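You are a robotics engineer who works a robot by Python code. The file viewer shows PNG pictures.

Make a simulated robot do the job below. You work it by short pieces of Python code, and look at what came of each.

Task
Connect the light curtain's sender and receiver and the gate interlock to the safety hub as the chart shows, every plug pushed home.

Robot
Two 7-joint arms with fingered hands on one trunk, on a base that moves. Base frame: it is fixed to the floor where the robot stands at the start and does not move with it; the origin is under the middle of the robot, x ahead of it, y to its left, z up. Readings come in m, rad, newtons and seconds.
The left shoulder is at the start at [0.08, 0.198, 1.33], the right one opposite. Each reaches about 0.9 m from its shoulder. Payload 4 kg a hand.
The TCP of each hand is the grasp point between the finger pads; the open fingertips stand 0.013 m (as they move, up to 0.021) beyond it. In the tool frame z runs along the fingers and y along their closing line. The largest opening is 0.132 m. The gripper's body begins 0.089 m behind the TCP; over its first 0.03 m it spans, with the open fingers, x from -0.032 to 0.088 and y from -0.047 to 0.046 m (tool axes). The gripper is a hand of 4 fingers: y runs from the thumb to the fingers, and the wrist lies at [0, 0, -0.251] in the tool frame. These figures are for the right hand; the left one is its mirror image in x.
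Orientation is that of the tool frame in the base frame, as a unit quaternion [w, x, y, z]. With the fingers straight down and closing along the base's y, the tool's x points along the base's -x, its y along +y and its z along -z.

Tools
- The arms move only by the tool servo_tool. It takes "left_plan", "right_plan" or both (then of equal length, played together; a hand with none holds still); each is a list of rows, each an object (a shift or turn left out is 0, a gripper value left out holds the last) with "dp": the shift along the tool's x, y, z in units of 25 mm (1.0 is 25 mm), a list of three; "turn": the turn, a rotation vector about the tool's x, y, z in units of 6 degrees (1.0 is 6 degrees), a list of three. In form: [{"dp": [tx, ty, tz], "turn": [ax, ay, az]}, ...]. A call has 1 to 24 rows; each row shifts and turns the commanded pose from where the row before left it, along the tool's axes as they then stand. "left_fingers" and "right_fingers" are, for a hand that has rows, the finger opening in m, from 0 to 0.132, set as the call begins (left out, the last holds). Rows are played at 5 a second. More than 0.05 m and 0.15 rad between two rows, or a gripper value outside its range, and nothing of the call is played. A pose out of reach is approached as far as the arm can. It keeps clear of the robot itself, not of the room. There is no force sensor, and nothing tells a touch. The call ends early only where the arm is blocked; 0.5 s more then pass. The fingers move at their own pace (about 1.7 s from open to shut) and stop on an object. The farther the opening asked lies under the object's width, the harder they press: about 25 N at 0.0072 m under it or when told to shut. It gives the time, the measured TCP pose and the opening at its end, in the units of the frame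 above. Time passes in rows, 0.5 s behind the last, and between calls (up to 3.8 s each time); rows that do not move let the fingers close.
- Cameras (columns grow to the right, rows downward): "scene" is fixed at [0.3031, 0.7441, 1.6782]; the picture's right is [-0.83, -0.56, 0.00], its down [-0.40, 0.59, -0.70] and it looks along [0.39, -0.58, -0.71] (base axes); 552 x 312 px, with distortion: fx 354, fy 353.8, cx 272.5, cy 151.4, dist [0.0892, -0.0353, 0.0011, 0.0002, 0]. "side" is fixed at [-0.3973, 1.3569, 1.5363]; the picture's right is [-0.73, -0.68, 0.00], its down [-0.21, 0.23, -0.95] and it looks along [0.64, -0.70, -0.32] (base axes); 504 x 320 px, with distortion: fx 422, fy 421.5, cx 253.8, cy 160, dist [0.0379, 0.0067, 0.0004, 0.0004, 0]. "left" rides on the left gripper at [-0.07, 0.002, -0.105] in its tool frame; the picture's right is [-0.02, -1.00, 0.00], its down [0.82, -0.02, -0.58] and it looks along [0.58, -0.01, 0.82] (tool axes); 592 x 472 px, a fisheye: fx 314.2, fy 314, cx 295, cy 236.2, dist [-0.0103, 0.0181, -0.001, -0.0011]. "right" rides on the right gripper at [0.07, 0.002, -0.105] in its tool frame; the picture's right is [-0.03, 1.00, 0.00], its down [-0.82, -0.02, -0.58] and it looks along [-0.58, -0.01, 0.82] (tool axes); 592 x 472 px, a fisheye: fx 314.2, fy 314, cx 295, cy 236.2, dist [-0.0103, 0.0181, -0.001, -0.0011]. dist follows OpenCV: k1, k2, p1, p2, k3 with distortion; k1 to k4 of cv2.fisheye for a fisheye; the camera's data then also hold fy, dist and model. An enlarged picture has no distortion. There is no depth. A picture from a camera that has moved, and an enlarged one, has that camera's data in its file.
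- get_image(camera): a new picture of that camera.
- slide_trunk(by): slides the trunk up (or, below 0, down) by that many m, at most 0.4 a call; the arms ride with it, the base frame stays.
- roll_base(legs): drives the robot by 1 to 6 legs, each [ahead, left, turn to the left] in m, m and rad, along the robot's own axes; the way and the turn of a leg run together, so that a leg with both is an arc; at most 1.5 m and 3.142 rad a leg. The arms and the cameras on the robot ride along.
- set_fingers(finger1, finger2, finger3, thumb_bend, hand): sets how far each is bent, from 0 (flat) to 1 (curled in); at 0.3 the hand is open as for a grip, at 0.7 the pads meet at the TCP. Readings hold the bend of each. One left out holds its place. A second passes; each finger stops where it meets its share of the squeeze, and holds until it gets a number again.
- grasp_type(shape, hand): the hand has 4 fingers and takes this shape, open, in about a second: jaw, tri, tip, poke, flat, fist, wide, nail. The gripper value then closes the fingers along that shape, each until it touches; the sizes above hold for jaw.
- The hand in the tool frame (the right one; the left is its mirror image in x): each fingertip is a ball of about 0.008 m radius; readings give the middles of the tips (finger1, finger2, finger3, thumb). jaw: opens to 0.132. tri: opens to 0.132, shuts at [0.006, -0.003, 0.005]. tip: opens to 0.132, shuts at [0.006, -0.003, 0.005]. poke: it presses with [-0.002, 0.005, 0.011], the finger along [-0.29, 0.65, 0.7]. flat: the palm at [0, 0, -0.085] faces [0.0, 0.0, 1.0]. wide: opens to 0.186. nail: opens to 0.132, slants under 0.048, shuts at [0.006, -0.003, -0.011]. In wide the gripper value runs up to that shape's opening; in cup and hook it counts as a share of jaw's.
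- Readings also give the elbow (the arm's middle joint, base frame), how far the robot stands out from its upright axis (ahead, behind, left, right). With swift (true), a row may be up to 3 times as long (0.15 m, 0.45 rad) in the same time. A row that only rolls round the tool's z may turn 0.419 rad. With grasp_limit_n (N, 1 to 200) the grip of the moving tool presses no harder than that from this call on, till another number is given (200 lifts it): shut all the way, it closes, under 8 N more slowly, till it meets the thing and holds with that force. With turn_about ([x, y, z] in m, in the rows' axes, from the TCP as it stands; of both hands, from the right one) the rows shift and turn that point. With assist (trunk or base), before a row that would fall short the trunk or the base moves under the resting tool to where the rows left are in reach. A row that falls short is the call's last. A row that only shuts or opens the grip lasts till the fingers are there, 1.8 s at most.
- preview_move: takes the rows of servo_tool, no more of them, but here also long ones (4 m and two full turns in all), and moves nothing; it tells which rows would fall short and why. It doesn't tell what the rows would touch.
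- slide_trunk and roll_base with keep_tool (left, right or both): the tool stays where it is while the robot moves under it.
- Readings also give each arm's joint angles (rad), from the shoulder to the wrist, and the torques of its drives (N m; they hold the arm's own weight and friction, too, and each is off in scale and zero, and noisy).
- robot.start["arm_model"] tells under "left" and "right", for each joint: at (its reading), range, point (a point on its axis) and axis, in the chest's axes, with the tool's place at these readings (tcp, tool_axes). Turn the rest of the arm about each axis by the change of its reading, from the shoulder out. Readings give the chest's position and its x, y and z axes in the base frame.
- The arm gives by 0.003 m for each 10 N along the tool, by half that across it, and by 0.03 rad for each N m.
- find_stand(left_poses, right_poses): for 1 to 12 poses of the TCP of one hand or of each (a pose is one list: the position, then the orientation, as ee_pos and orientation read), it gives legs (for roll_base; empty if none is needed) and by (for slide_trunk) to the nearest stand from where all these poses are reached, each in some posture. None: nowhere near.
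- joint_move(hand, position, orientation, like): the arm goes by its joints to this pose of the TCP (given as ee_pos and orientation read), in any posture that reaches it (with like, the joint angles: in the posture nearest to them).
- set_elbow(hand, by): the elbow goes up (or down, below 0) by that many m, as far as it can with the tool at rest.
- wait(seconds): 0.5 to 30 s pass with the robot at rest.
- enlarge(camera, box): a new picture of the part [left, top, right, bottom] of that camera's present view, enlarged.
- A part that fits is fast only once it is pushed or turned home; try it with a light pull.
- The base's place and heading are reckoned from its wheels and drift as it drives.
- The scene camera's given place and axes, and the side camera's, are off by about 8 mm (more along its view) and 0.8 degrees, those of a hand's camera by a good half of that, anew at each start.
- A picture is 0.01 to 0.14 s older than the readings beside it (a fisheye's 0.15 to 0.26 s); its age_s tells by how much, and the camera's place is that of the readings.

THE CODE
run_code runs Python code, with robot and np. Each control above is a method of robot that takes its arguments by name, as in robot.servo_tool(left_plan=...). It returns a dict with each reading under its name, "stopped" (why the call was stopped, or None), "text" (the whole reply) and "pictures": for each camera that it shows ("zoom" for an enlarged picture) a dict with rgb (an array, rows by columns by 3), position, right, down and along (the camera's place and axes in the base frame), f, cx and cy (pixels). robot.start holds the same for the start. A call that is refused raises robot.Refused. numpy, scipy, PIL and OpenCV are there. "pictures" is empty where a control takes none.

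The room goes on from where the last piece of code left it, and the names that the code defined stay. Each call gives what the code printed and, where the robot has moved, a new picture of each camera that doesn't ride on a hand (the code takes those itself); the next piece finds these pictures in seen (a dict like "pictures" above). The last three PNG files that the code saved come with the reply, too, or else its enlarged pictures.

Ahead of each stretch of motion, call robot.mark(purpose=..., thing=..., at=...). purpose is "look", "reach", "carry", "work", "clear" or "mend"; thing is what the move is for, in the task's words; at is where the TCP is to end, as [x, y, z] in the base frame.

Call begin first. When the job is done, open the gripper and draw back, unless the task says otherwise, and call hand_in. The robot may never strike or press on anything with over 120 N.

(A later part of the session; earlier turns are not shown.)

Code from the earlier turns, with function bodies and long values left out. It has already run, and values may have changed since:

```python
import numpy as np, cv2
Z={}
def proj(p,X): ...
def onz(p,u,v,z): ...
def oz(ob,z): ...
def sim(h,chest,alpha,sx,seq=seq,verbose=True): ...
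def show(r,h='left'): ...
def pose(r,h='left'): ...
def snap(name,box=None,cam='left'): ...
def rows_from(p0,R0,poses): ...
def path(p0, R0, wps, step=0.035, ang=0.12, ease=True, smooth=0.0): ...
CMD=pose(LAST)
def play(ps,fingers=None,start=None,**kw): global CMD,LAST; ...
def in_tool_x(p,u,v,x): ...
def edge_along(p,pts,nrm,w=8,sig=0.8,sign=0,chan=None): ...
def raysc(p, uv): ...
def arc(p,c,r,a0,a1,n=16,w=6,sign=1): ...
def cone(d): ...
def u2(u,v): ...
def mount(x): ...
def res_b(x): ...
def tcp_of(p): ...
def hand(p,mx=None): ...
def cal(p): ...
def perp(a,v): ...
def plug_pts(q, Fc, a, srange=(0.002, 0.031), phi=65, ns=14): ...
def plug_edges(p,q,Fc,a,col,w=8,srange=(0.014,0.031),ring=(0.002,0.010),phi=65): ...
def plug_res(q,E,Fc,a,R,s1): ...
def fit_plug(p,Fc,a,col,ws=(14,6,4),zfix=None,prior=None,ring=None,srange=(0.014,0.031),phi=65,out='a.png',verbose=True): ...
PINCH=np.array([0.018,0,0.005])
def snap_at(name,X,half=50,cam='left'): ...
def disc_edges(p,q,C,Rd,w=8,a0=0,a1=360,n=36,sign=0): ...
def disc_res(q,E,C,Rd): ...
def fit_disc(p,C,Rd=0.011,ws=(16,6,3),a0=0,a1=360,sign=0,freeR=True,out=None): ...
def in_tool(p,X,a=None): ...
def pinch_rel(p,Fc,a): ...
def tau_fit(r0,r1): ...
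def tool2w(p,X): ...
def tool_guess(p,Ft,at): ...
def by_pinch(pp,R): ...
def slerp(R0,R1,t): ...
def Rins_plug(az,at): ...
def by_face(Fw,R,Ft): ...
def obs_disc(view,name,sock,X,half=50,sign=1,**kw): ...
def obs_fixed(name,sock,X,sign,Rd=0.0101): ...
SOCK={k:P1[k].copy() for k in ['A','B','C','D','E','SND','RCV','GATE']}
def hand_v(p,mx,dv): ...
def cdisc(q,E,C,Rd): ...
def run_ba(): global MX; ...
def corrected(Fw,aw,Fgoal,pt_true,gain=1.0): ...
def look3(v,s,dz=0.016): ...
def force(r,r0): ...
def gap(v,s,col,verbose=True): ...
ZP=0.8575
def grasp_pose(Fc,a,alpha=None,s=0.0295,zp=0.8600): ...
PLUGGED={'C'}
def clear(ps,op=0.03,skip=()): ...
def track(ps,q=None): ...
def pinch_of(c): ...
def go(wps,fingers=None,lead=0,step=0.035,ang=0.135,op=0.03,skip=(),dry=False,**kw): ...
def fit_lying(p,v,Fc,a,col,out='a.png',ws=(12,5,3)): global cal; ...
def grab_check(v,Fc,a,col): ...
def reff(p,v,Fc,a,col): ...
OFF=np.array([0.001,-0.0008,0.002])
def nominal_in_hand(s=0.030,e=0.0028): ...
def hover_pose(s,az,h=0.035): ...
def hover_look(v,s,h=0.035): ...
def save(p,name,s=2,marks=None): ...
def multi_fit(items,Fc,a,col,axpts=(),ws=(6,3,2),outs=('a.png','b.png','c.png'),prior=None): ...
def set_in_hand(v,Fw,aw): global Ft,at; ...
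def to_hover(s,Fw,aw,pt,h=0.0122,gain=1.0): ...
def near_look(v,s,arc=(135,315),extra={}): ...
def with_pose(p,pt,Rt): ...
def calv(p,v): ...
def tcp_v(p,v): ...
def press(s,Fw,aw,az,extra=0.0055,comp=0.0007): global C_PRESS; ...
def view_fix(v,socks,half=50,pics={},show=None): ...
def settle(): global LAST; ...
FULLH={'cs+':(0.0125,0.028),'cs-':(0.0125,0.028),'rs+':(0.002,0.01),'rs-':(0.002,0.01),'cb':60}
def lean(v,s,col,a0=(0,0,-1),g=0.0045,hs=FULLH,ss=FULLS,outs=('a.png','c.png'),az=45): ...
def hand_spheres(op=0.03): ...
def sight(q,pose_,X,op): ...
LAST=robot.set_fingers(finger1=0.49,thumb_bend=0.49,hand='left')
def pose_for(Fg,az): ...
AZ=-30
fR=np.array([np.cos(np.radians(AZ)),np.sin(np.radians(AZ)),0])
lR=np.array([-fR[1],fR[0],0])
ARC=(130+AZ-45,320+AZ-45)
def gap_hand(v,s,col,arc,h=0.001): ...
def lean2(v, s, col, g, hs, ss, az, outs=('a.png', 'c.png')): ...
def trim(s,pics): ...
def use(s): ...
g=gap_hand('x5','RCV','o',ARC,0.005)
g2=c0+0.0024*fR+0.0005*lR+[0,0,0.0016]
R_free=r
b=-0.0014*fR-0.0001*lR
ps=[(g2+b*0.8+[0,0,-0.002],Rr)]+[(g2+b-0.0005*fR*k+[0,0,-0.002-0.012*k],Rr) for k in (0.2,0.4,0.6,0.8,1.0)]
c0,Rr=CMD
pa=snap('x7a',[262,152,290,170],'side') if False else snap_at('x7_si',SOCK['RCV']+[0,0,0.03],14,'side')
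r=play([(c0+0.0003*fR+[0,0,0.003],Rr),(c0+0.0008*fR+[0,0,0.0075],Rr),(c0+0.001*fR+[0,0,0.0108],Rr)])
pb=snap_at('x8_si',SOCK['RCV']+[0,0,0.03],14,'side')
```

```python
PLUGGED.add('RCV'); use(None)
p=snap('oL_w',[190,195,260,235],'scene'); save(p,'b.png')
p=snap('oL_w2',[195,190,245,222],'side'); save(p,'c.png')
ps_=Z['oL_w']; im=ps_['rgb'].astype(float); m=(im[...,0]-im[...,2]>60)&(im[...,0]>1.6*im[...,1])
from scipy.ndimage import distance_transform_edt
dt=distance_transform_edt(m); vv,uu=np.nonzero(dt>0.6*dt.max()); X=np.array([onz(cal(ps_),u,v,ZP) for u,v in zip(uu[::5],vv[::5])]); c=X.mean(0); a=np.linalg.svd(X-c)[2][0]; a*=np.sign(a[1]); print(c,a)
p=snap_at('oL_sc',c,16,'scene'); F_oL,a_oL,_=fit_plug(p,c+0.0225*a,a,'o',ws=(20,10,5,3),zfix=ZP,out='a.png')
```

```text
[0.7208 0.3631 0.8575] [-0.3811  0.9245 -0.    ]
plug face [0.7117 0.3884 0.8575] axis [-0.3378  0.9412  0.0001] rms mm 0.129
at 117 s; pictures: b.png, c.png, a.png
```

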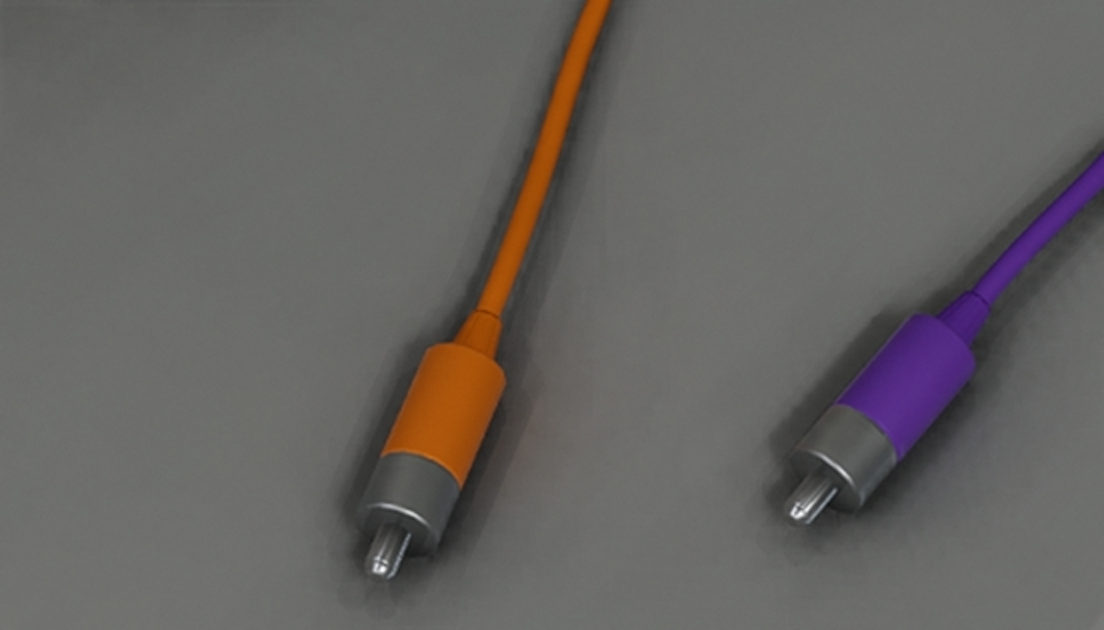

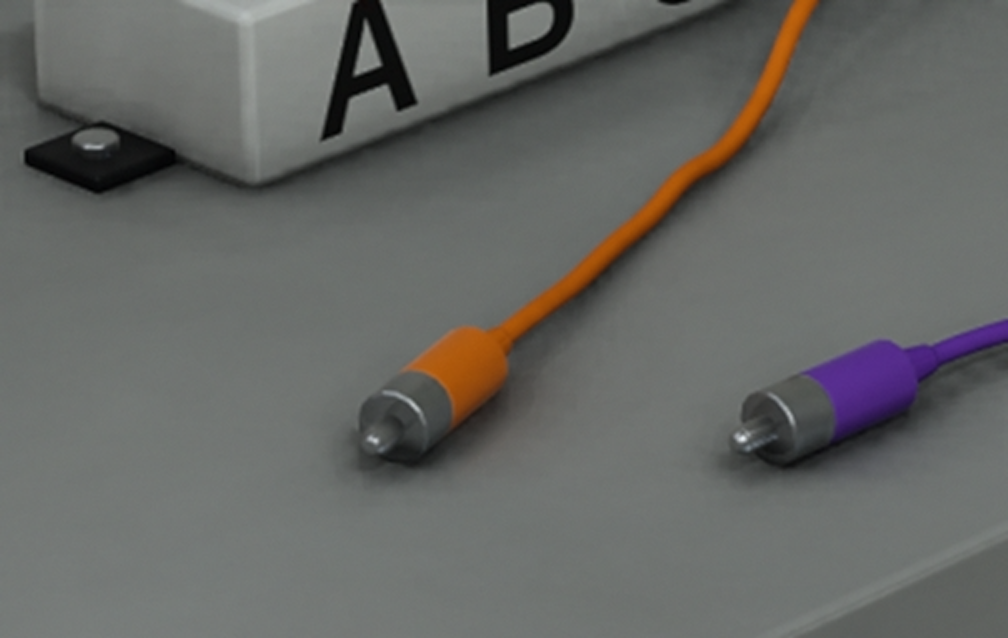

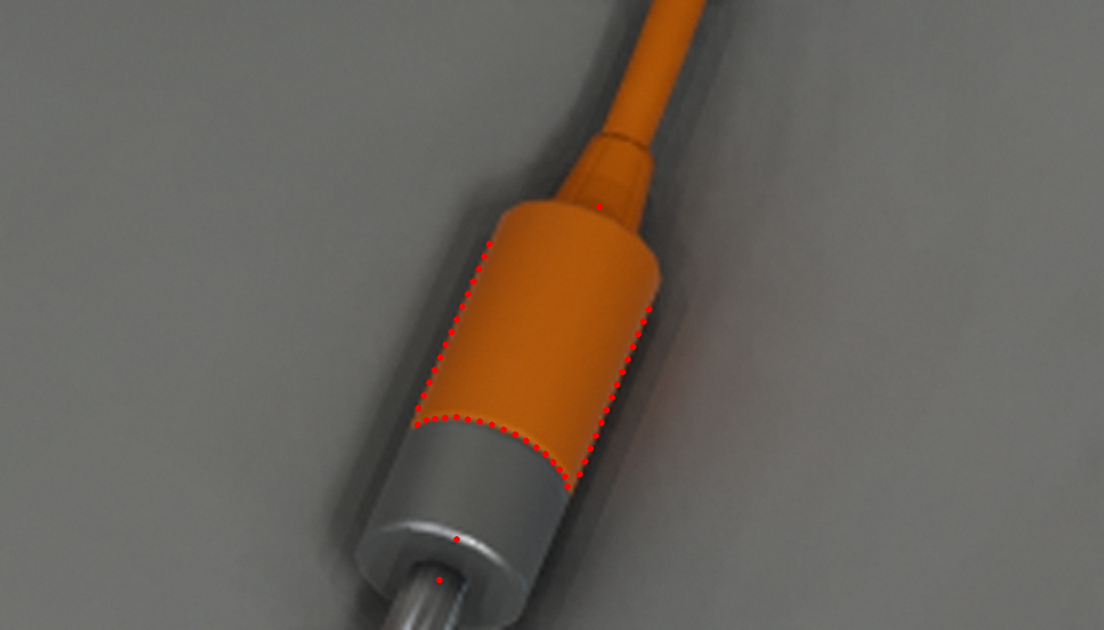

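```python
G=grasp_pose(F_oL,a_oL,zp=0.8594); Ft0,at0=nominal_in_hand()
Rr=CMD[1]; w1=(CMD[0]-0.05*Rr[:,2],Rr)
pre=(G[0]+[0,0,0.028]-OFF,G[1])
w2=(np.array([0.775,0.02,1.01]),slerp(Rr,G[1],0.25)); w3=(np.array([0.73,0.30,0.965]),slerp(Rr,G[1],0.92))
ps=[CMD]+path(*CMD,[w1,w2,w3,pre],step=0.042,ang=0.135); print(len(ps),clear(ps+[G])); q1,*rest=track(ps+[G]); print(q1,rest)
print(robot.preview_move(left_plan=rows_from(*CMD,ps+[G]))['text'][:400])
for az in (0,20,35,45):
    R=Rins_plug(az,at0); home=(SOCK['E']-R@Ft0,R)
    up=(G[0]+[0,-0.005,0.045],G[1]); mid=(np.array([0.79,0.2,1.0]),slerp(G[1],R,0.6)); hov=(home[0]+[0,0,0.035],R)
    ps2=path(*G,[up,mid,hov,home],step=0.035,ang=0.135); q2,*rest=track(ps2,q1)
    print(az,len(ps2),q2,rest,clear(ps2,(0.012,0.03)))
    for h in (0.002,0.012,0.02): print('   ',h,sight(q2,home,SOCK['E']+[0,0,h],(0.012,0.03)))
```

```text
18 {'table': (np.float64(-0.1), 18, [0.018, 0.023, 0.005]), 'rcv': (np.float64(8.6), 0, [-0.018, 0.023, 0.005]), 'rcvpost': (np.float64(5.9), 0, [0.018, 0.038, -0.009]), 'plugRCV': (np.float64(3.0), 0, [0.018, -0.023, 0.005])}
[-0.0988  0.0798  0.7921  0.4963 -0.1285 -2.3888 -1.8554] [np.float64(0.0), array([0.51, 0.18, 1.08]), array([0.8 , 0.15, 0.98])]
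every row is in reach
left fingertips at the last pose, as now bent (base frame): [[0.713, 0.373, 0.895], [0.711, 0.356, 0.862], [0.734, 0.364, 0.862], [0.723, 0.376, 0.895]]
0 18 [-0.2166 -0.2231  1.0911  1.022   0.4553 -1.7659 -0.8175] [np.float64(0.0), array([0.45, 0.17, 1.08]), array([0.75, 0.11, 1.15])] {'table': (np.float64(18.8), 0, [0.018, 0.014, 0.005]), 'hub': (np.float64(5.8), 17, [-0.018, 0.023, 0.005])}
    0.002 {'scene': (np.float64(1.9), 43), 'side': (np.float64(-5.6), 38)}
    0.012 {'scene': (np.float64(-0.6), 12), 'side': (np.float64(-5.9), 39)}
    0.02 {'scene': (np.float64(-2.2), 12), 'side': (np.float64(-5.8), 41)}
20 20 [-0.311  -0.1533  1.0949  0.9178  0.313  -1.8281 -0.3661] [np.float64(0.0), array([0.47, 0.15, 1.09]), array([0.76, 0.06, 1.15])] {'table': (np.float64(18.2), 0, [0.018, 0.014, 0.005]), 'hub': (np.float64(5.8), 19, [-0.018, -0.023, 0.005])}
    0.002 {'scene': (np.float64(-0.7), 15), 'side': (np.float64(11.2), 39)}
    0.012 {'scene': (np.float64(-6.8), 15), 'side': (np.float64(3.3), 12)}
    0.02 {'scene': (np.float64(-9.9), 17), 'side': (np.float64(-3.5), 12)}
35 21 [-0.3621 -0.0511  1.0783  0.793   0.2561 -1.9048 -0.0299] [np.float64(0.0), array([0.49, 0.14, 1.1 ]), array([0.77, 0.03, 1.15])] {'table': (np.float64(18.4), 0, [0.018, 0.014, 0.005]), 'hub': (np.float64(5.8), 20, [-0.018, -0.023, 0.005])}
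    0.002 {'scene': (np.float64(0.3), 15), 'side': (np.float64(12.0), 12)}
    0.012 {'scene': (np.float64(-5.7), 13), 'side': (np.float64(2.7), 12)}
    0.02 {'scene': (np.float64(-7.2), 12), 'side': (np.float64(-4.8), 12)}
45 22 [-0.3848  0.0406  1.045   0.7032  0.2435 -1.9647  0.1903] [np.float64(0.0), array([0.5 , 0.13, 1.11]), array([0.79, 0.01, 1.15])] {'table': (np.float64(18.3), 0, [0.018, 0.014, 0.005]), 'hub': (np.float64(5.8), 21, [-0.018, -0.023, 0.005])}
    0.002 {'scene': (np.float64(2.4), 12), 'side': (np.float64(12.2), 12)}
    0.012 {'scene': (np.float64(-4.1), 12), 'side': (np.float64(3.1), 12)}
    0.02 {'scene': (np.float64(-5.5), 12), 'side': (np.float64(-4.0), 12)}
at 117 s; pictures: scene, side
```

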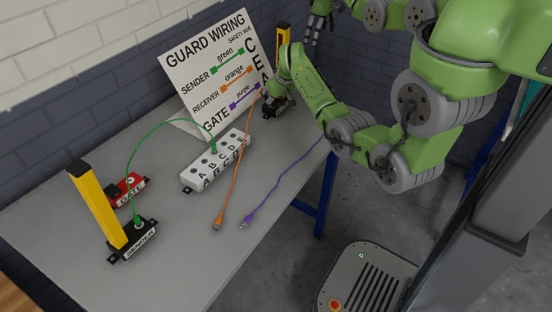

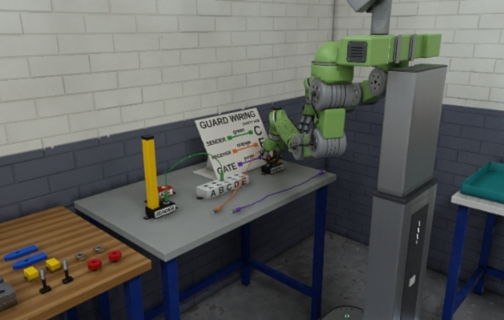

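```python
robot.mark(purpose='clear',thing='orange plug in the receiver',at=w1[0].tolist())
robot.mark(purpose='reach',thing='orange cable, plug for hub socket E',at=pre[0].tolist())
r=play(ps,fingers=0.03); settle(); print(LAST['left_bend'],LAST['left_fingertips'])
p=snap_at('oL1',F_oL-0.015*a_oL,60); F1,a1,_=fit_plug(p,F_oL,a_oL,'o',ws=(25,10,5,3),zfix=ZP,ring=(0.002,0.01),out='a.png'); print('scene said',F_oL,a_oL)
print('cam tcp - reading',(tcp_of(p)[0]-pose(LAST)[0])*1e3,'reading-cmd',(pose(LAST)[0]-CMD[0])*1e3)
save(snap('x'),'b.png',s=1)
use('RCV'); look=snap_at('RCVf_si',SOCK['RCV']+[0,0,0.02],25,'side'); l2=snap_at('RCVf_sc',SOCK['RCV']+[0,0,0.02],30,'scene'); gap('RCVf','RCV','o'); save(l2,'c.png',s=1); use(None)
```

```text
t 121.7 stopped None pos [0.7193 0.3642 0.9057] err mm [-0.3 -0.1  1.9] rot err deg [ 0.2  -0.05  0.39] w 0.0295
   q [-0.098, 0.005, 1.002, 0.396, -0.108, -2.428, -1.848] tau [0.45, 16.63, 10.5, 6.28, -0.76, -0.73, -0.14] chest [0.2649, -0.0027, 1.3279]
[0.61, 0.61, 0.61, 0.61] [[-0.0179, 0.0228, 0.0053], [0.018, 0.0229, 0.0056], [0.0182, -0.0235, 0.0041], [-0.0176, -0.023, 0.005]]
plug face [0.711  0.3887 0.8575] axis [-0.4194  0.9078  0.0001] rms mm 0.171
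scene said [0.7117 0.3884 0.8575] [-0.3378  0.9412  0.0001]
cam tcp - reading [ 1.4989 -1.8535  0.7874] reading-cmd [-0.281  -0.5042  1.7734]
RCVf face over socket, mm (scene, side): [np.float64(0.05), np.float64(-1.77)]
at 122 s; pictures: scene, side, a.png, b.png, c.png
```

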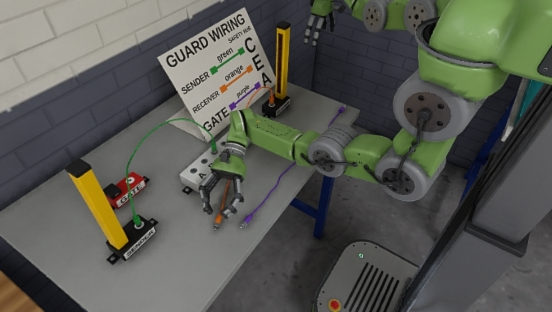

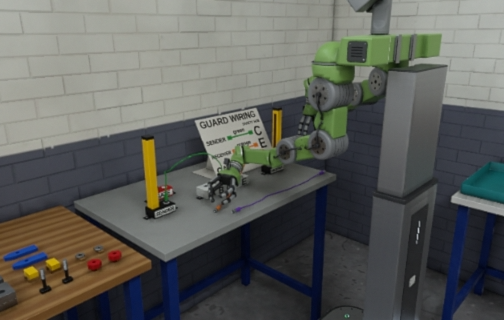

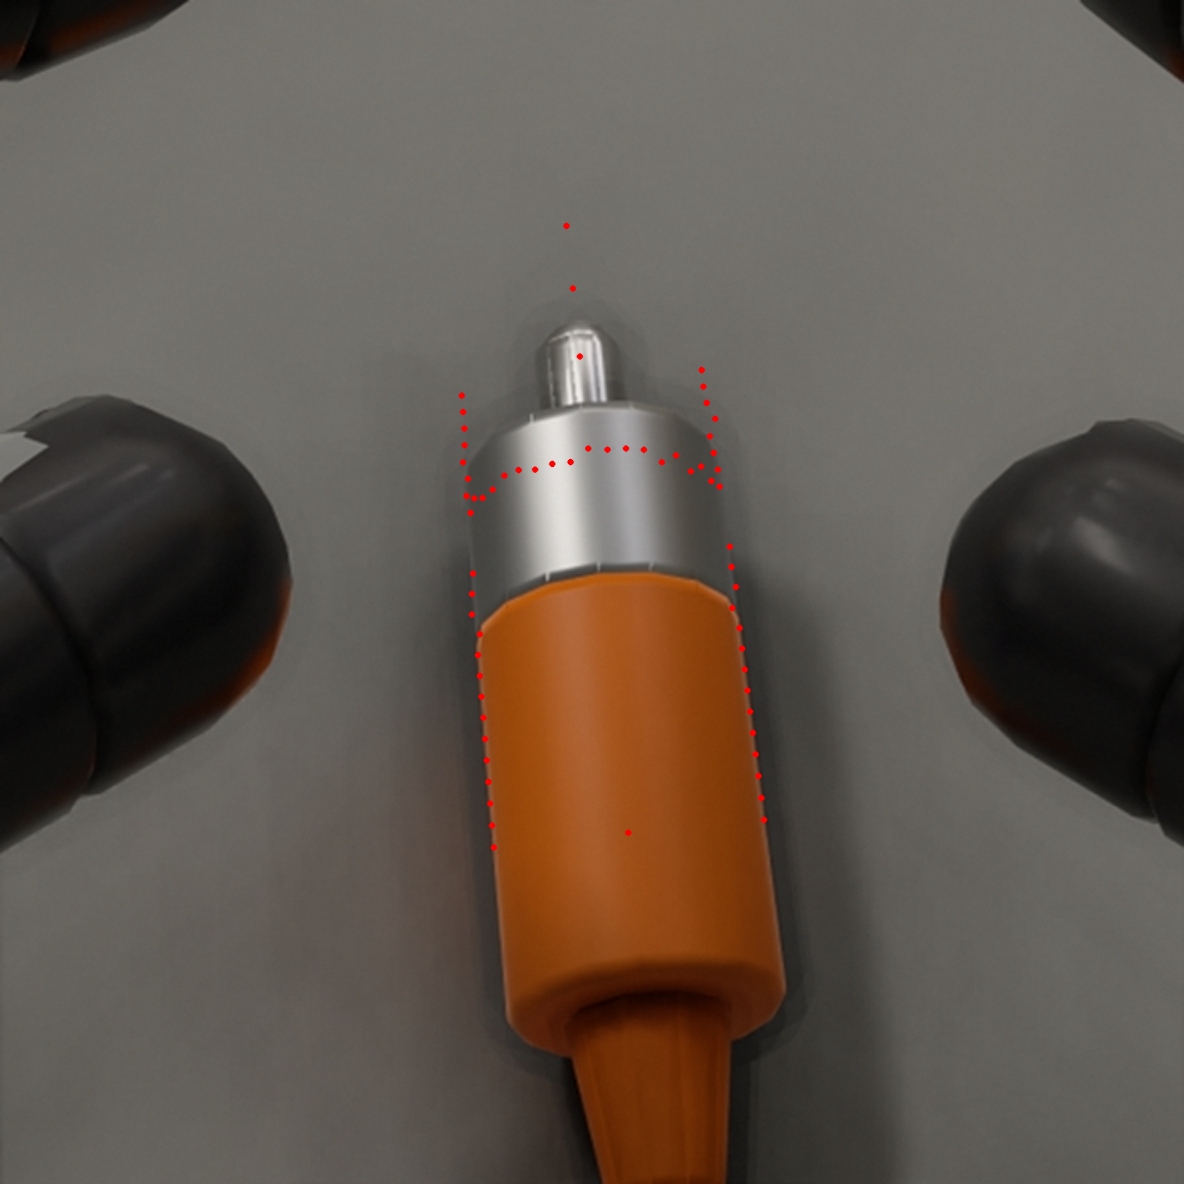

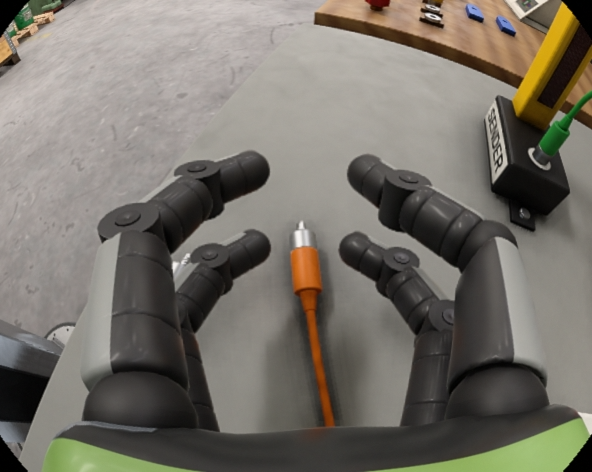

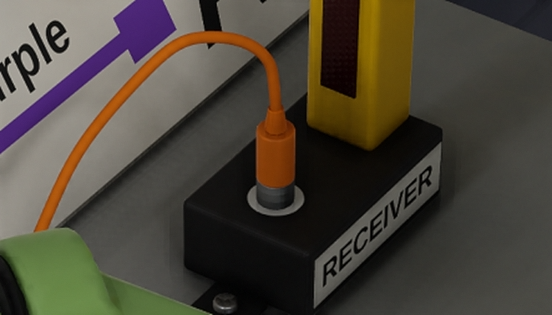

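```python
p=Z['oL1']; F1,a1,_=fit_plug(p,F1-0.0085*a1,a1,'o',ws=(15,8,5,3),zfix=ZP,ring=(0.002,0.01),out='a.png')
Fo=F1-(tcp_of(p)[0]-pose(LAST)[0])*[1,1,0]; print('by reading',Fo)
ps_=snap_at('oL_sc2',F1-0.017*a1,16,'scene'); fit_plug(ps_,Fo,a1,'o',ws=(12,6,3),zfix=ZP,out='b.png')
G=grasp_pose(Fo,a1,zp=0.8594); print(G[0],clear([G]))
print('purple lateral', (np.array([0.659,0.338,0])-pinch_of(G)*[1,1,0])@np.array([-a1[1],a1[0],0]),(np.array([0.659,0.338,0])-pinch_of(G)*[1,1,0])@a1)
```

```text
plug face [0.7142 0.3817 0.8575] axis [-0.4218  0.9067  0.0001] rms mm 0.107
by reading [0.7127 0.3835 0.8575]
plug face [0.7131 0.3829 0.8575] axis [-0.4233  0.906   0.0001] rms mm 0.107
[0.7238 0.3596 0.8778] {'table': (np.float64(-0.1), 0, [0.018, 0.023, 0.005]), 'hub': (np.float64(20.7), 0, [0.017, -0.03, -0.12]), 'plugC': (np.float64(13.1), 0, [0.0, 0.0, -0.215])}
purple lateral 0.06788776274161155 0.01085715385905378
at 122 s; pictures: a.png, b.png
```

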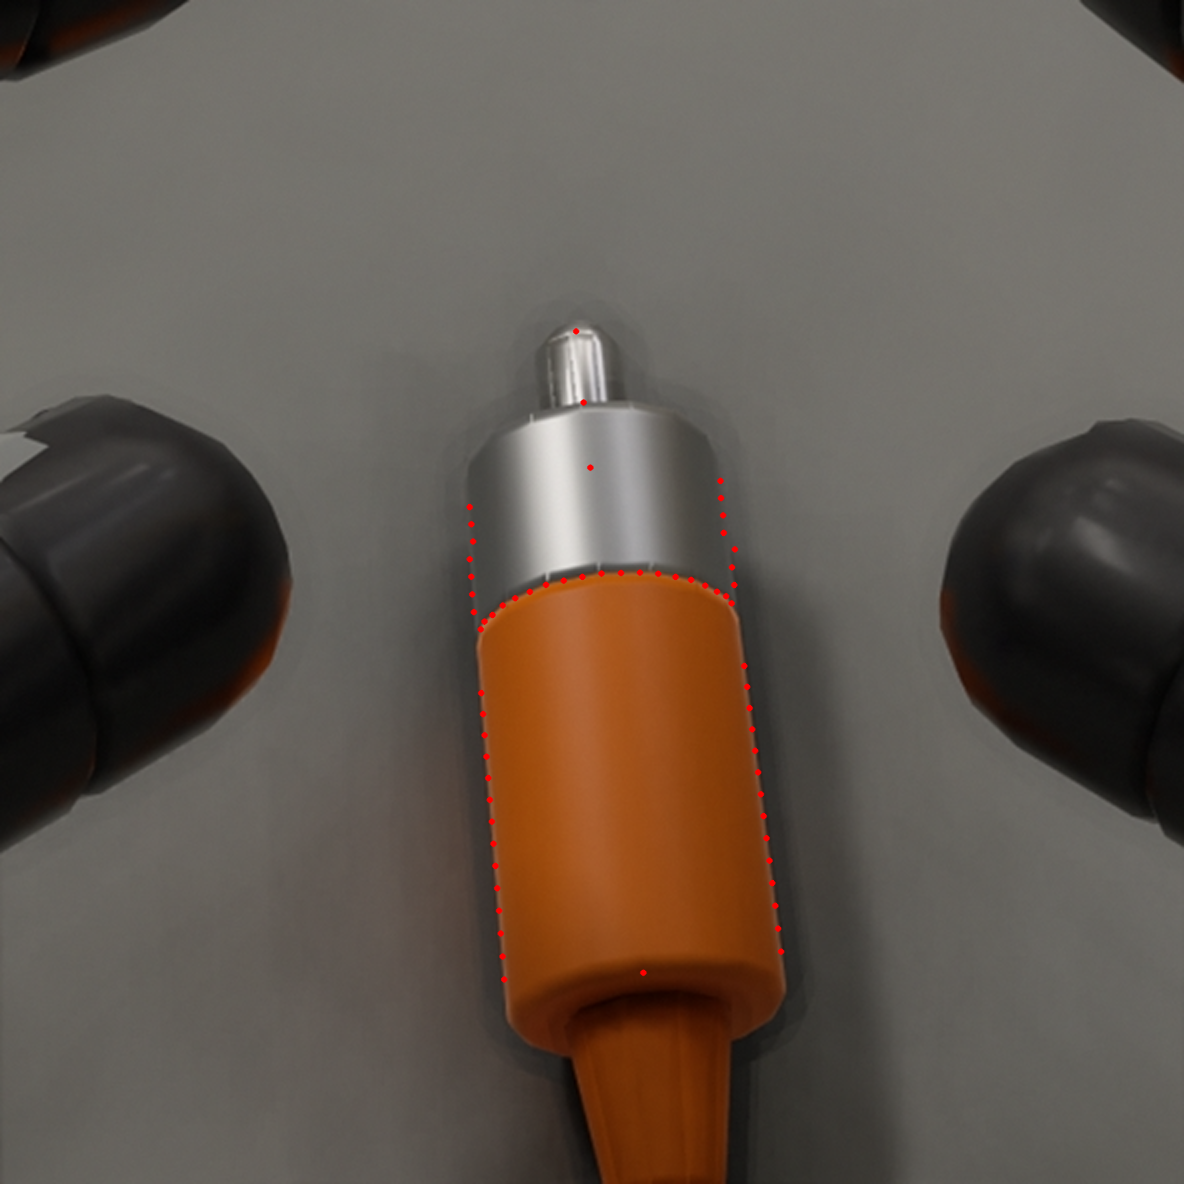

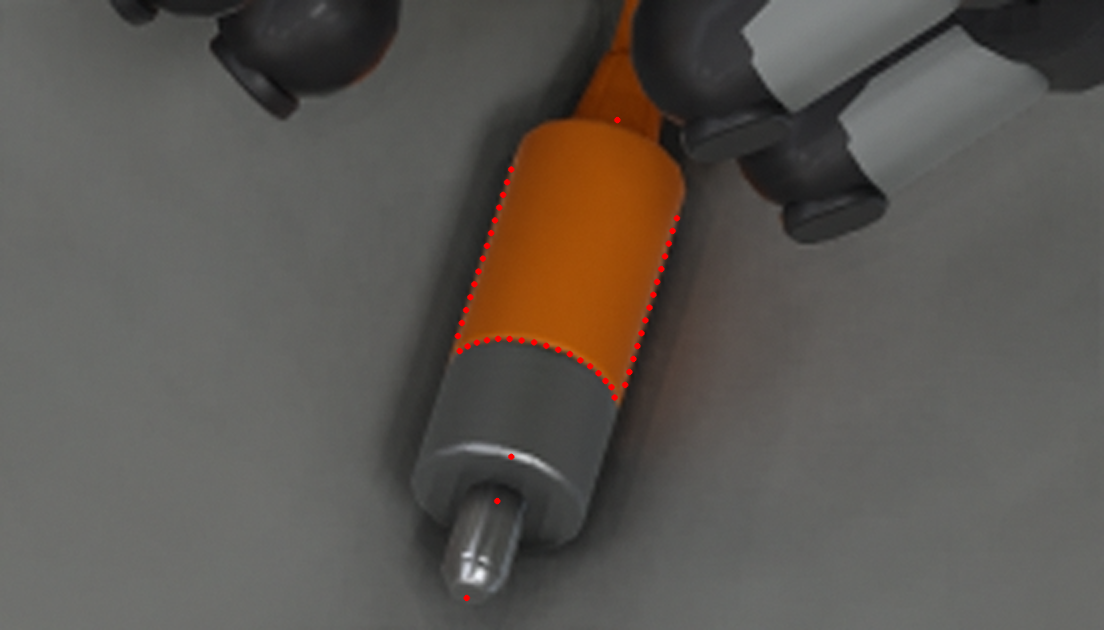

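```python
save(snap('w_sc',[170,90,310,170],'scene'),'a.png'); save(snap('w_si',[190,135,300,205],'side'),'b.png')
pr=snap('w_r',None,'right'); save(pr,'c.png')
```

```text
at 122 s; pictures: a.png, b.png, c.png
```

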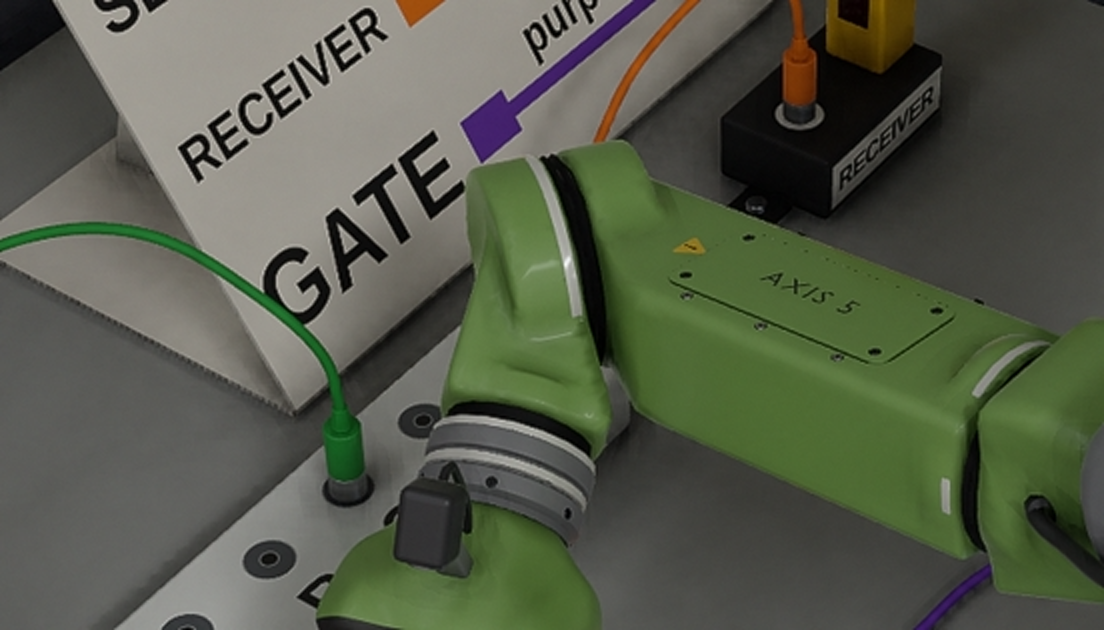

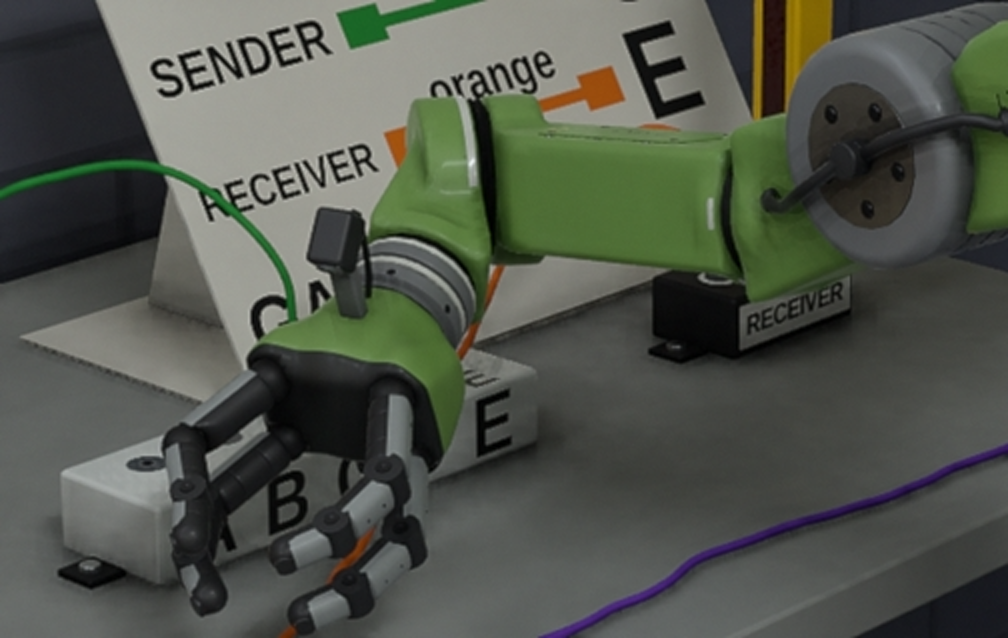

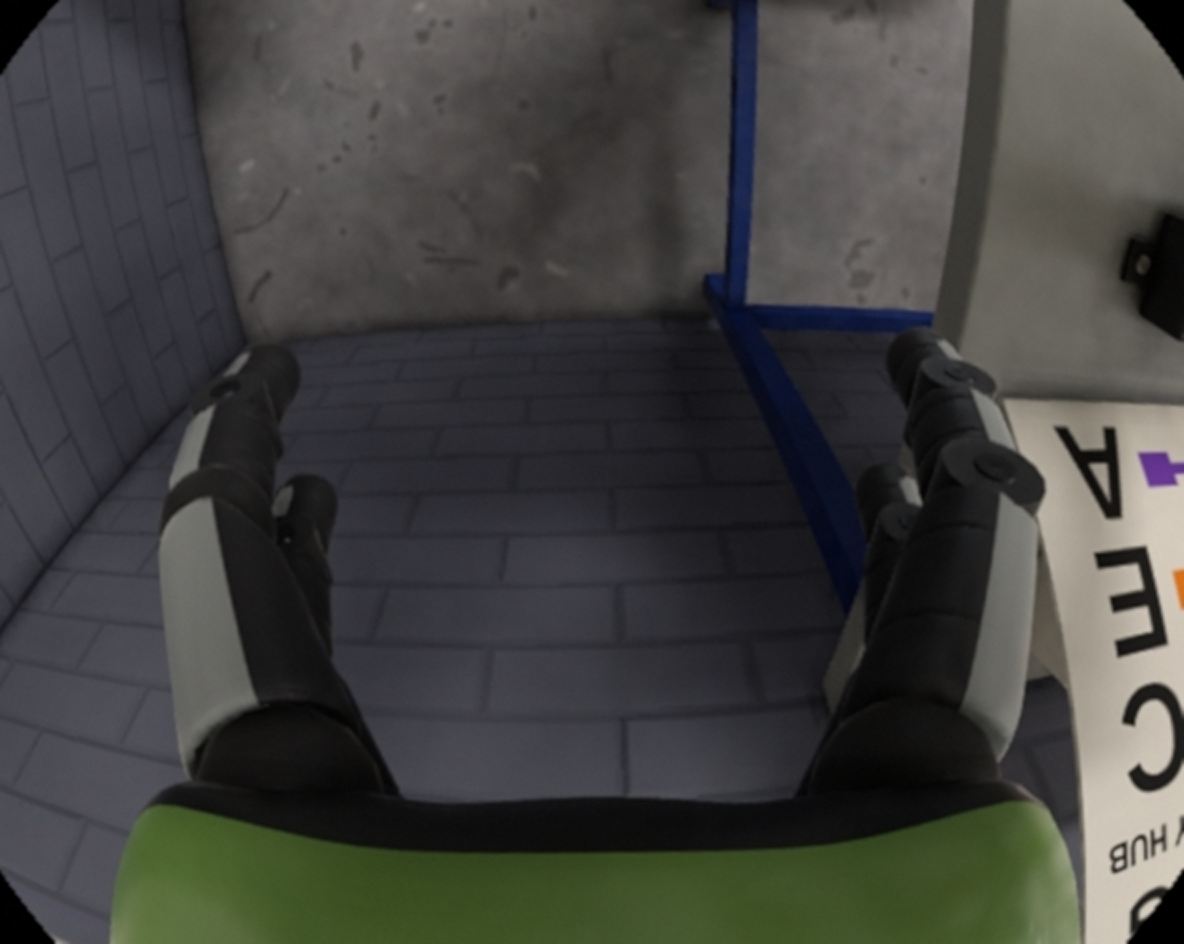

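```python
Fo=np.array([0.7129,0.3832,ZP]); G=grasp_pose(Fo,a1,s=0.0298,zp=0.8594)
dR=pose(LAST)[1]@CMD[1].T; g=(G[0]-np.array([-0.0001,-0.0005,0.0015]),slerp(G[1],dR.T@G[1],0.6))
ps=path(*CMD,[g],step=0.011,ang=0.05)+[g]
robot.mark(purpose='reach',thing='orange cable, plug for hub socket E',at=G[0].tolist())
r=play(ps); print('want',G[0])
def pick_check(name,Fo,a1,col):
    pr,Rr=pose(LAST); T=np.array(LAST['left_fingertips']); print('far tips',pr+Rr@T[1],pr+Rr@T[2])
    p=snap_at(name,Fo-0.015*a1,60); F2,a2,_=fit_plug(p,Fo,a1,col,ws=(40,15,6,3),zfix=ZP,ring=None,srange=(0.013,0.024),out='a.png')
    pt,Rt=tcp_of(p); B=np.array([a2,[-a2[1],a2[0],0],[0,0,1]]); print('cam tcp',pt,'pinch rel face [along,left,up]',B@(pt+Rt@PINCH-F2)*1e3,'yaw off',np.degrees(np.arcsin(Rt[:,1]@a2)))
    return F2,a2
F2,a2=pick_check('oL2',Fo,a1,'o')
```

```text
t 123.5 stopped None pos [0.724  0.3588 0.8805] err mm [-0.3 -0.7  4.2] rot err deg [ 0.05 -0.13 -0.25] w 0.0295
   q [-0.089, 0.197, 0.824, 0.272, -0.045, -2.428, -1.712] tau [0.2, 18.68, 10.61, 6.03, -0.86, -0.7, -0.13] chest [0.2646, -0.0027, 1.3279]
want [0.7242 0.359  0.8778]
far tips [0.7043 0.3469 0.8618] [0.747  0.3649 0.8623]
plug face [0.7127 0.3816 0.8575] axis [-0.4219  0.9066  0.0001] rms mm 0.095
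cam tcp [0.724  0.3576 0.8785] pinch rel face [along,left,up] [-29.6098  -0.1421   2.6364] yaw off 0.23278622755529824
at 124 s; pictures: scene, side, a.png
```

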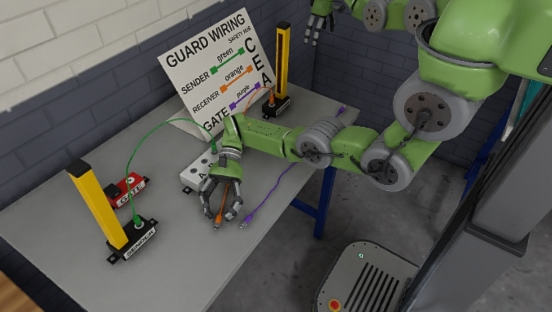

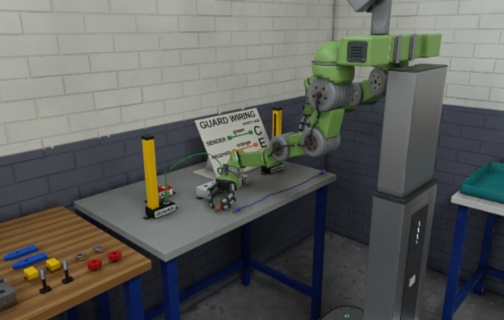

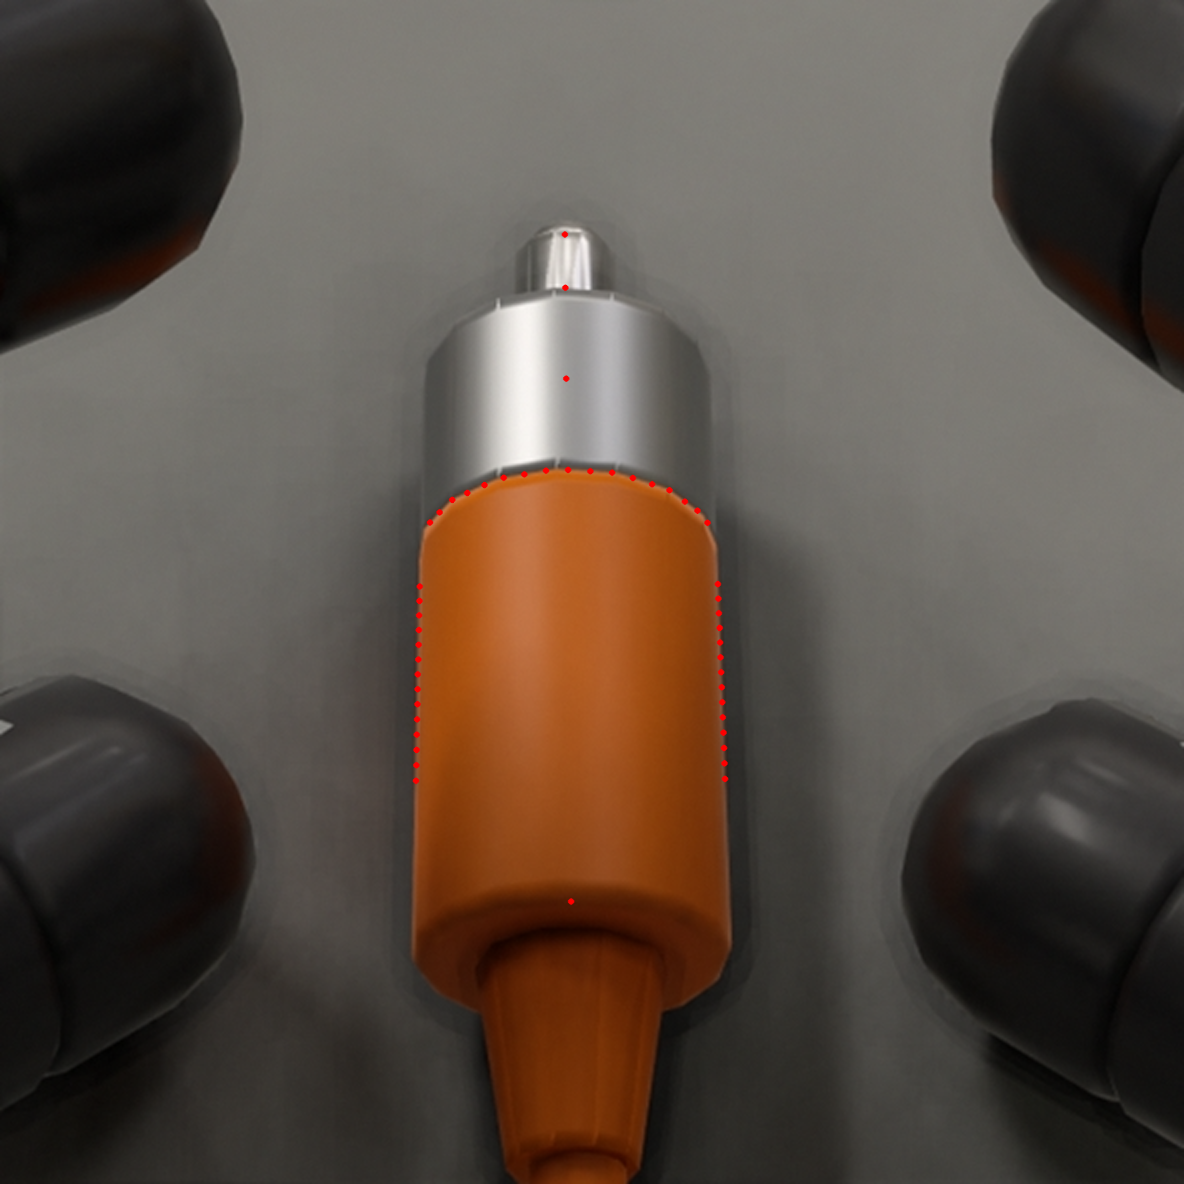

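```python
def height_by_size(name,F,a,col):
    p=Z[name]; Ff,af,_=fit_plug(p,F,a,col,ws=(10,5,3),zfix=None,prior=lambda F_,a_:[a_[2]/0.0005],ring=None,srange=(0.013,0.021),out=None,verbose=False)
    pt,Rt=tcp_of(p); B=np.array([af,[-af[1],af[0],0],[0,0,1]]); v=B@(pt+Rt@PINCH-Ff)*1e3; print(name,'pinch rel face by size',v); return v
height_by_size('oR2',np.array([0.7361,-0.2458,ZP]),np.array([0.0278,-1,0]),'o'); height_by_size('oR3',np.array([0.7341,-0.2439,ZP]),np.array([0.02,-1,0]),'o'); height_by_size('oL2',F2,a2,'o')
psi=snap_at('oL2_si',F2-0.025*a2,16,'side'); pr,Rr=pose(LAST); T=np.array(LAST['left_fingertips'])
save(psi,'b.png',marks=proj(cal(psi),[pr+Rr@T[1],pr+Rr@T[2],F2,(pr+Rr@T[1])*[1,1,0]+[0,0,0.85],(pr+Rr@T[2])*[1,1,0]+[0,0,0.85]]))
```

```text
oR2 pinch rel face by size [-29.0318  -0.1718   2.8932]
oR3 pinch rel face by size [-29.8897   0.2285   5.2542]
oL2 pinch rel face by size [-30.9887  -0.0381   4.5586]
at 124 s; pictures: b.png
```

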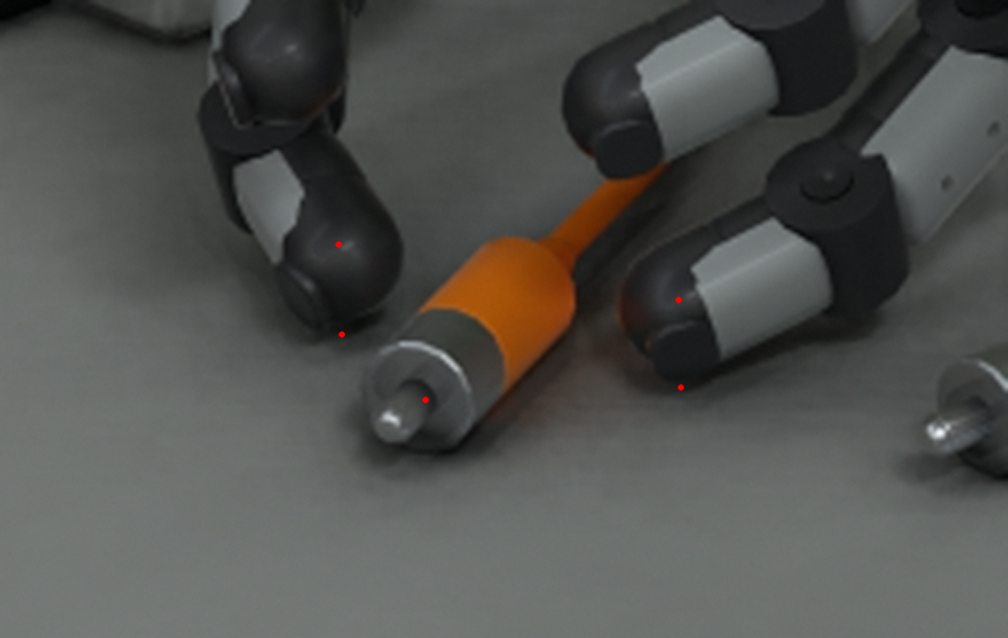

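```python
r=play([(CMD[0]+[0,0,-0.0018]+0.0003*a2,CMD[1])]*2)
F3,a3=pick_check('oL3',F2,a2,'o'); v=height_by_size('oL3',F3,a3,'o')
psi=snap_at('oL3_si',F2-0.025*a2,16,'side'); save(psi,'b.png')
```

```text
t 124.2 stopped None pos [0.724  0.359  0.8765] err mm [-0.1 -0.7  2. ] rot err deg [ 0.05 -0.13 -0.25] w 0.0288
   q [-0.087, 0.204, 0.812, 0.271, -0.051, -2.417, -1.716] tau [0.42, 17.71, 10.03, 5.82, -0.5, -0.45, -0.13] chest [0.2645, -0.0029, 1.3279]
far tips [0.7043 0.3471 0.8578] [0.747  0.3651 0.8583]
plug face [0.7133 0.3831 0.8575] axis [-0.4198  0.9076  0.0001] rms mm 0.064
cam tcp [0.7249 0.3591 0.8769] pinch rel face [along,left,up] [-29.7654  -0.4429   1.0149] yaw off 0.15356443231371852
oL3 pinch rel face by size [-30.6603  -0.3638   2.2571]
at 124 s; pictures: scene, side, a.png, b.png
```

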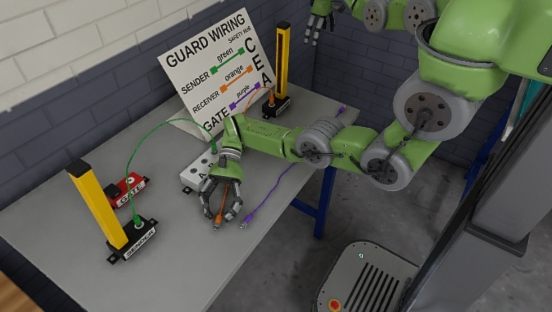

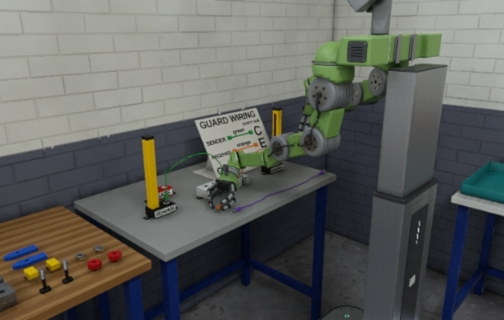

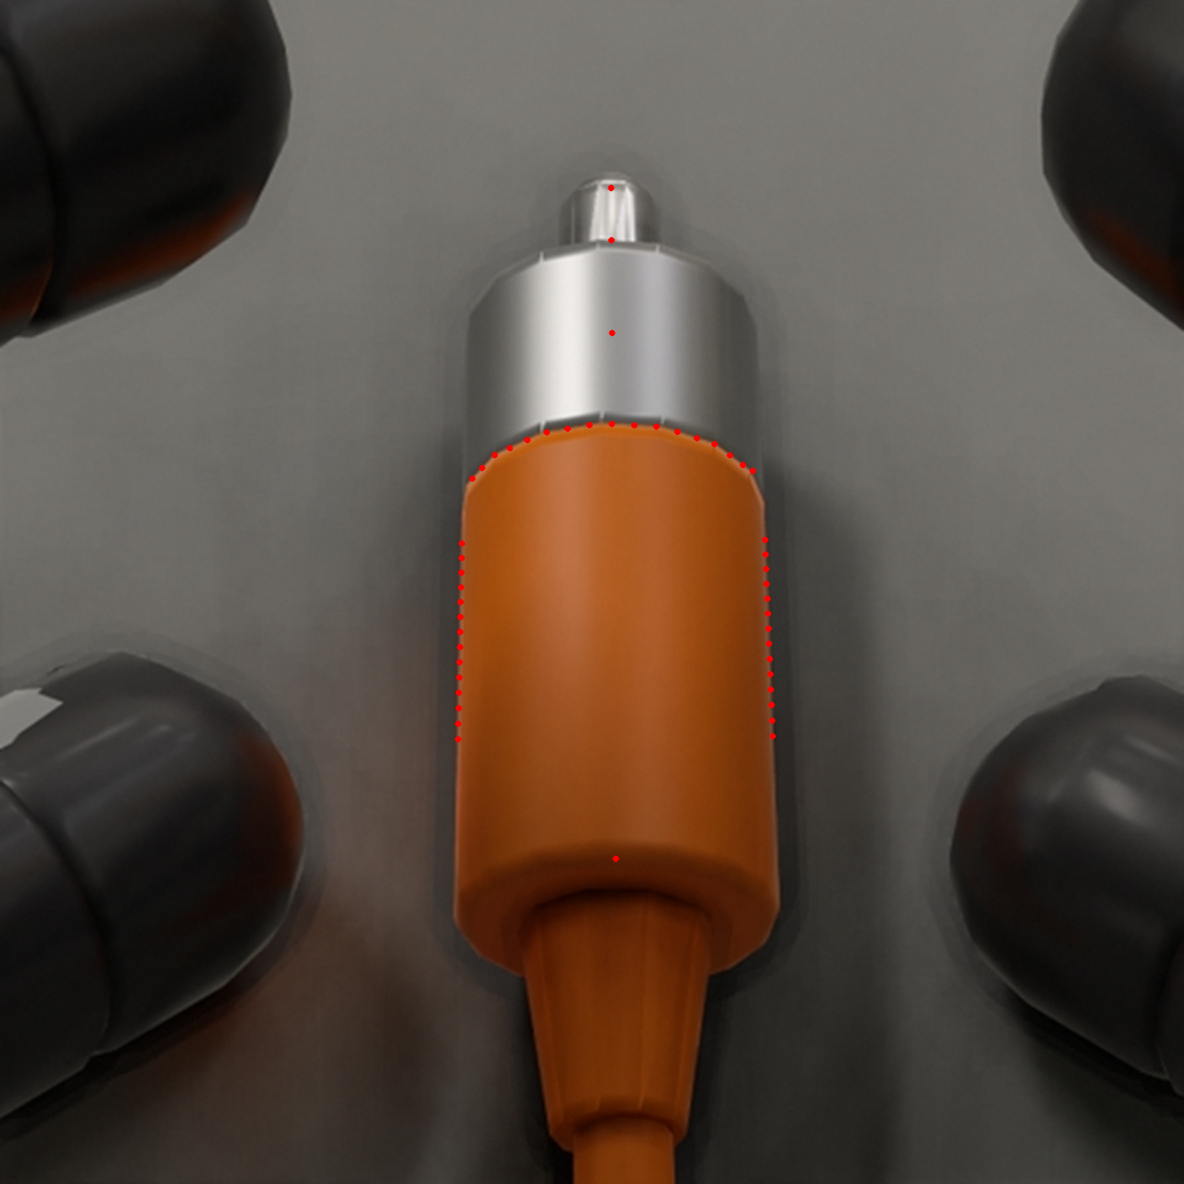

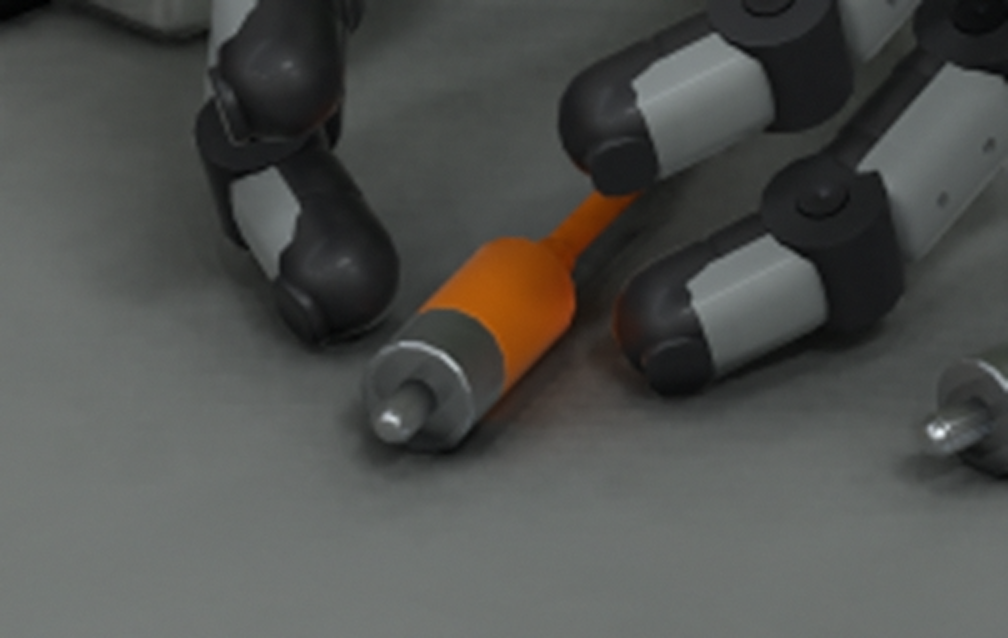

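```python
LAST=robot.set_fingers(finger2=0.72,finger3=0.72,hand='left'); print(LAST['t'],LAST['left_bend'],LAST['left_fingertips'],LAST['left_ee_pos'],LAST['left_joint torques'])
F4,a4=pick_check('oL4',F3,a3,'o'); v=height_by_size('oL4',F4,a4,'o')
```

```text
125.0 [0.61, 0.66, 0.64, 0.61] [[-0.0179, 0.0228, 0.0053], [0.0184, 0.0145, 0.0064], [0.0185, -0.0174, 0.0062], [-0.0176, -0.023, 0.005]] [0.7253, 0.3588, 0.8776] [0.62, 17.01, 9.2, 5.2, -0.31, -0.31, -0.15]
far tips [0.713  0.351  0.8582] [0.7421 0.3641 0.8583]
plug face [0.7145 0.3831 0.8575] axis [-0.4147  0.91    0.0001] rms mm 0.06
cam tcp [0.7253 0.3579 0.8777] pinch rel face [along,left,up] [-30.4889   0.5541   1.7523] yaw off -0.17267664842310865
oL4 pinch rel face by size [-31.2916   0.6339   2.8397]
at 125 s; pictures: scene, side, a.png
```

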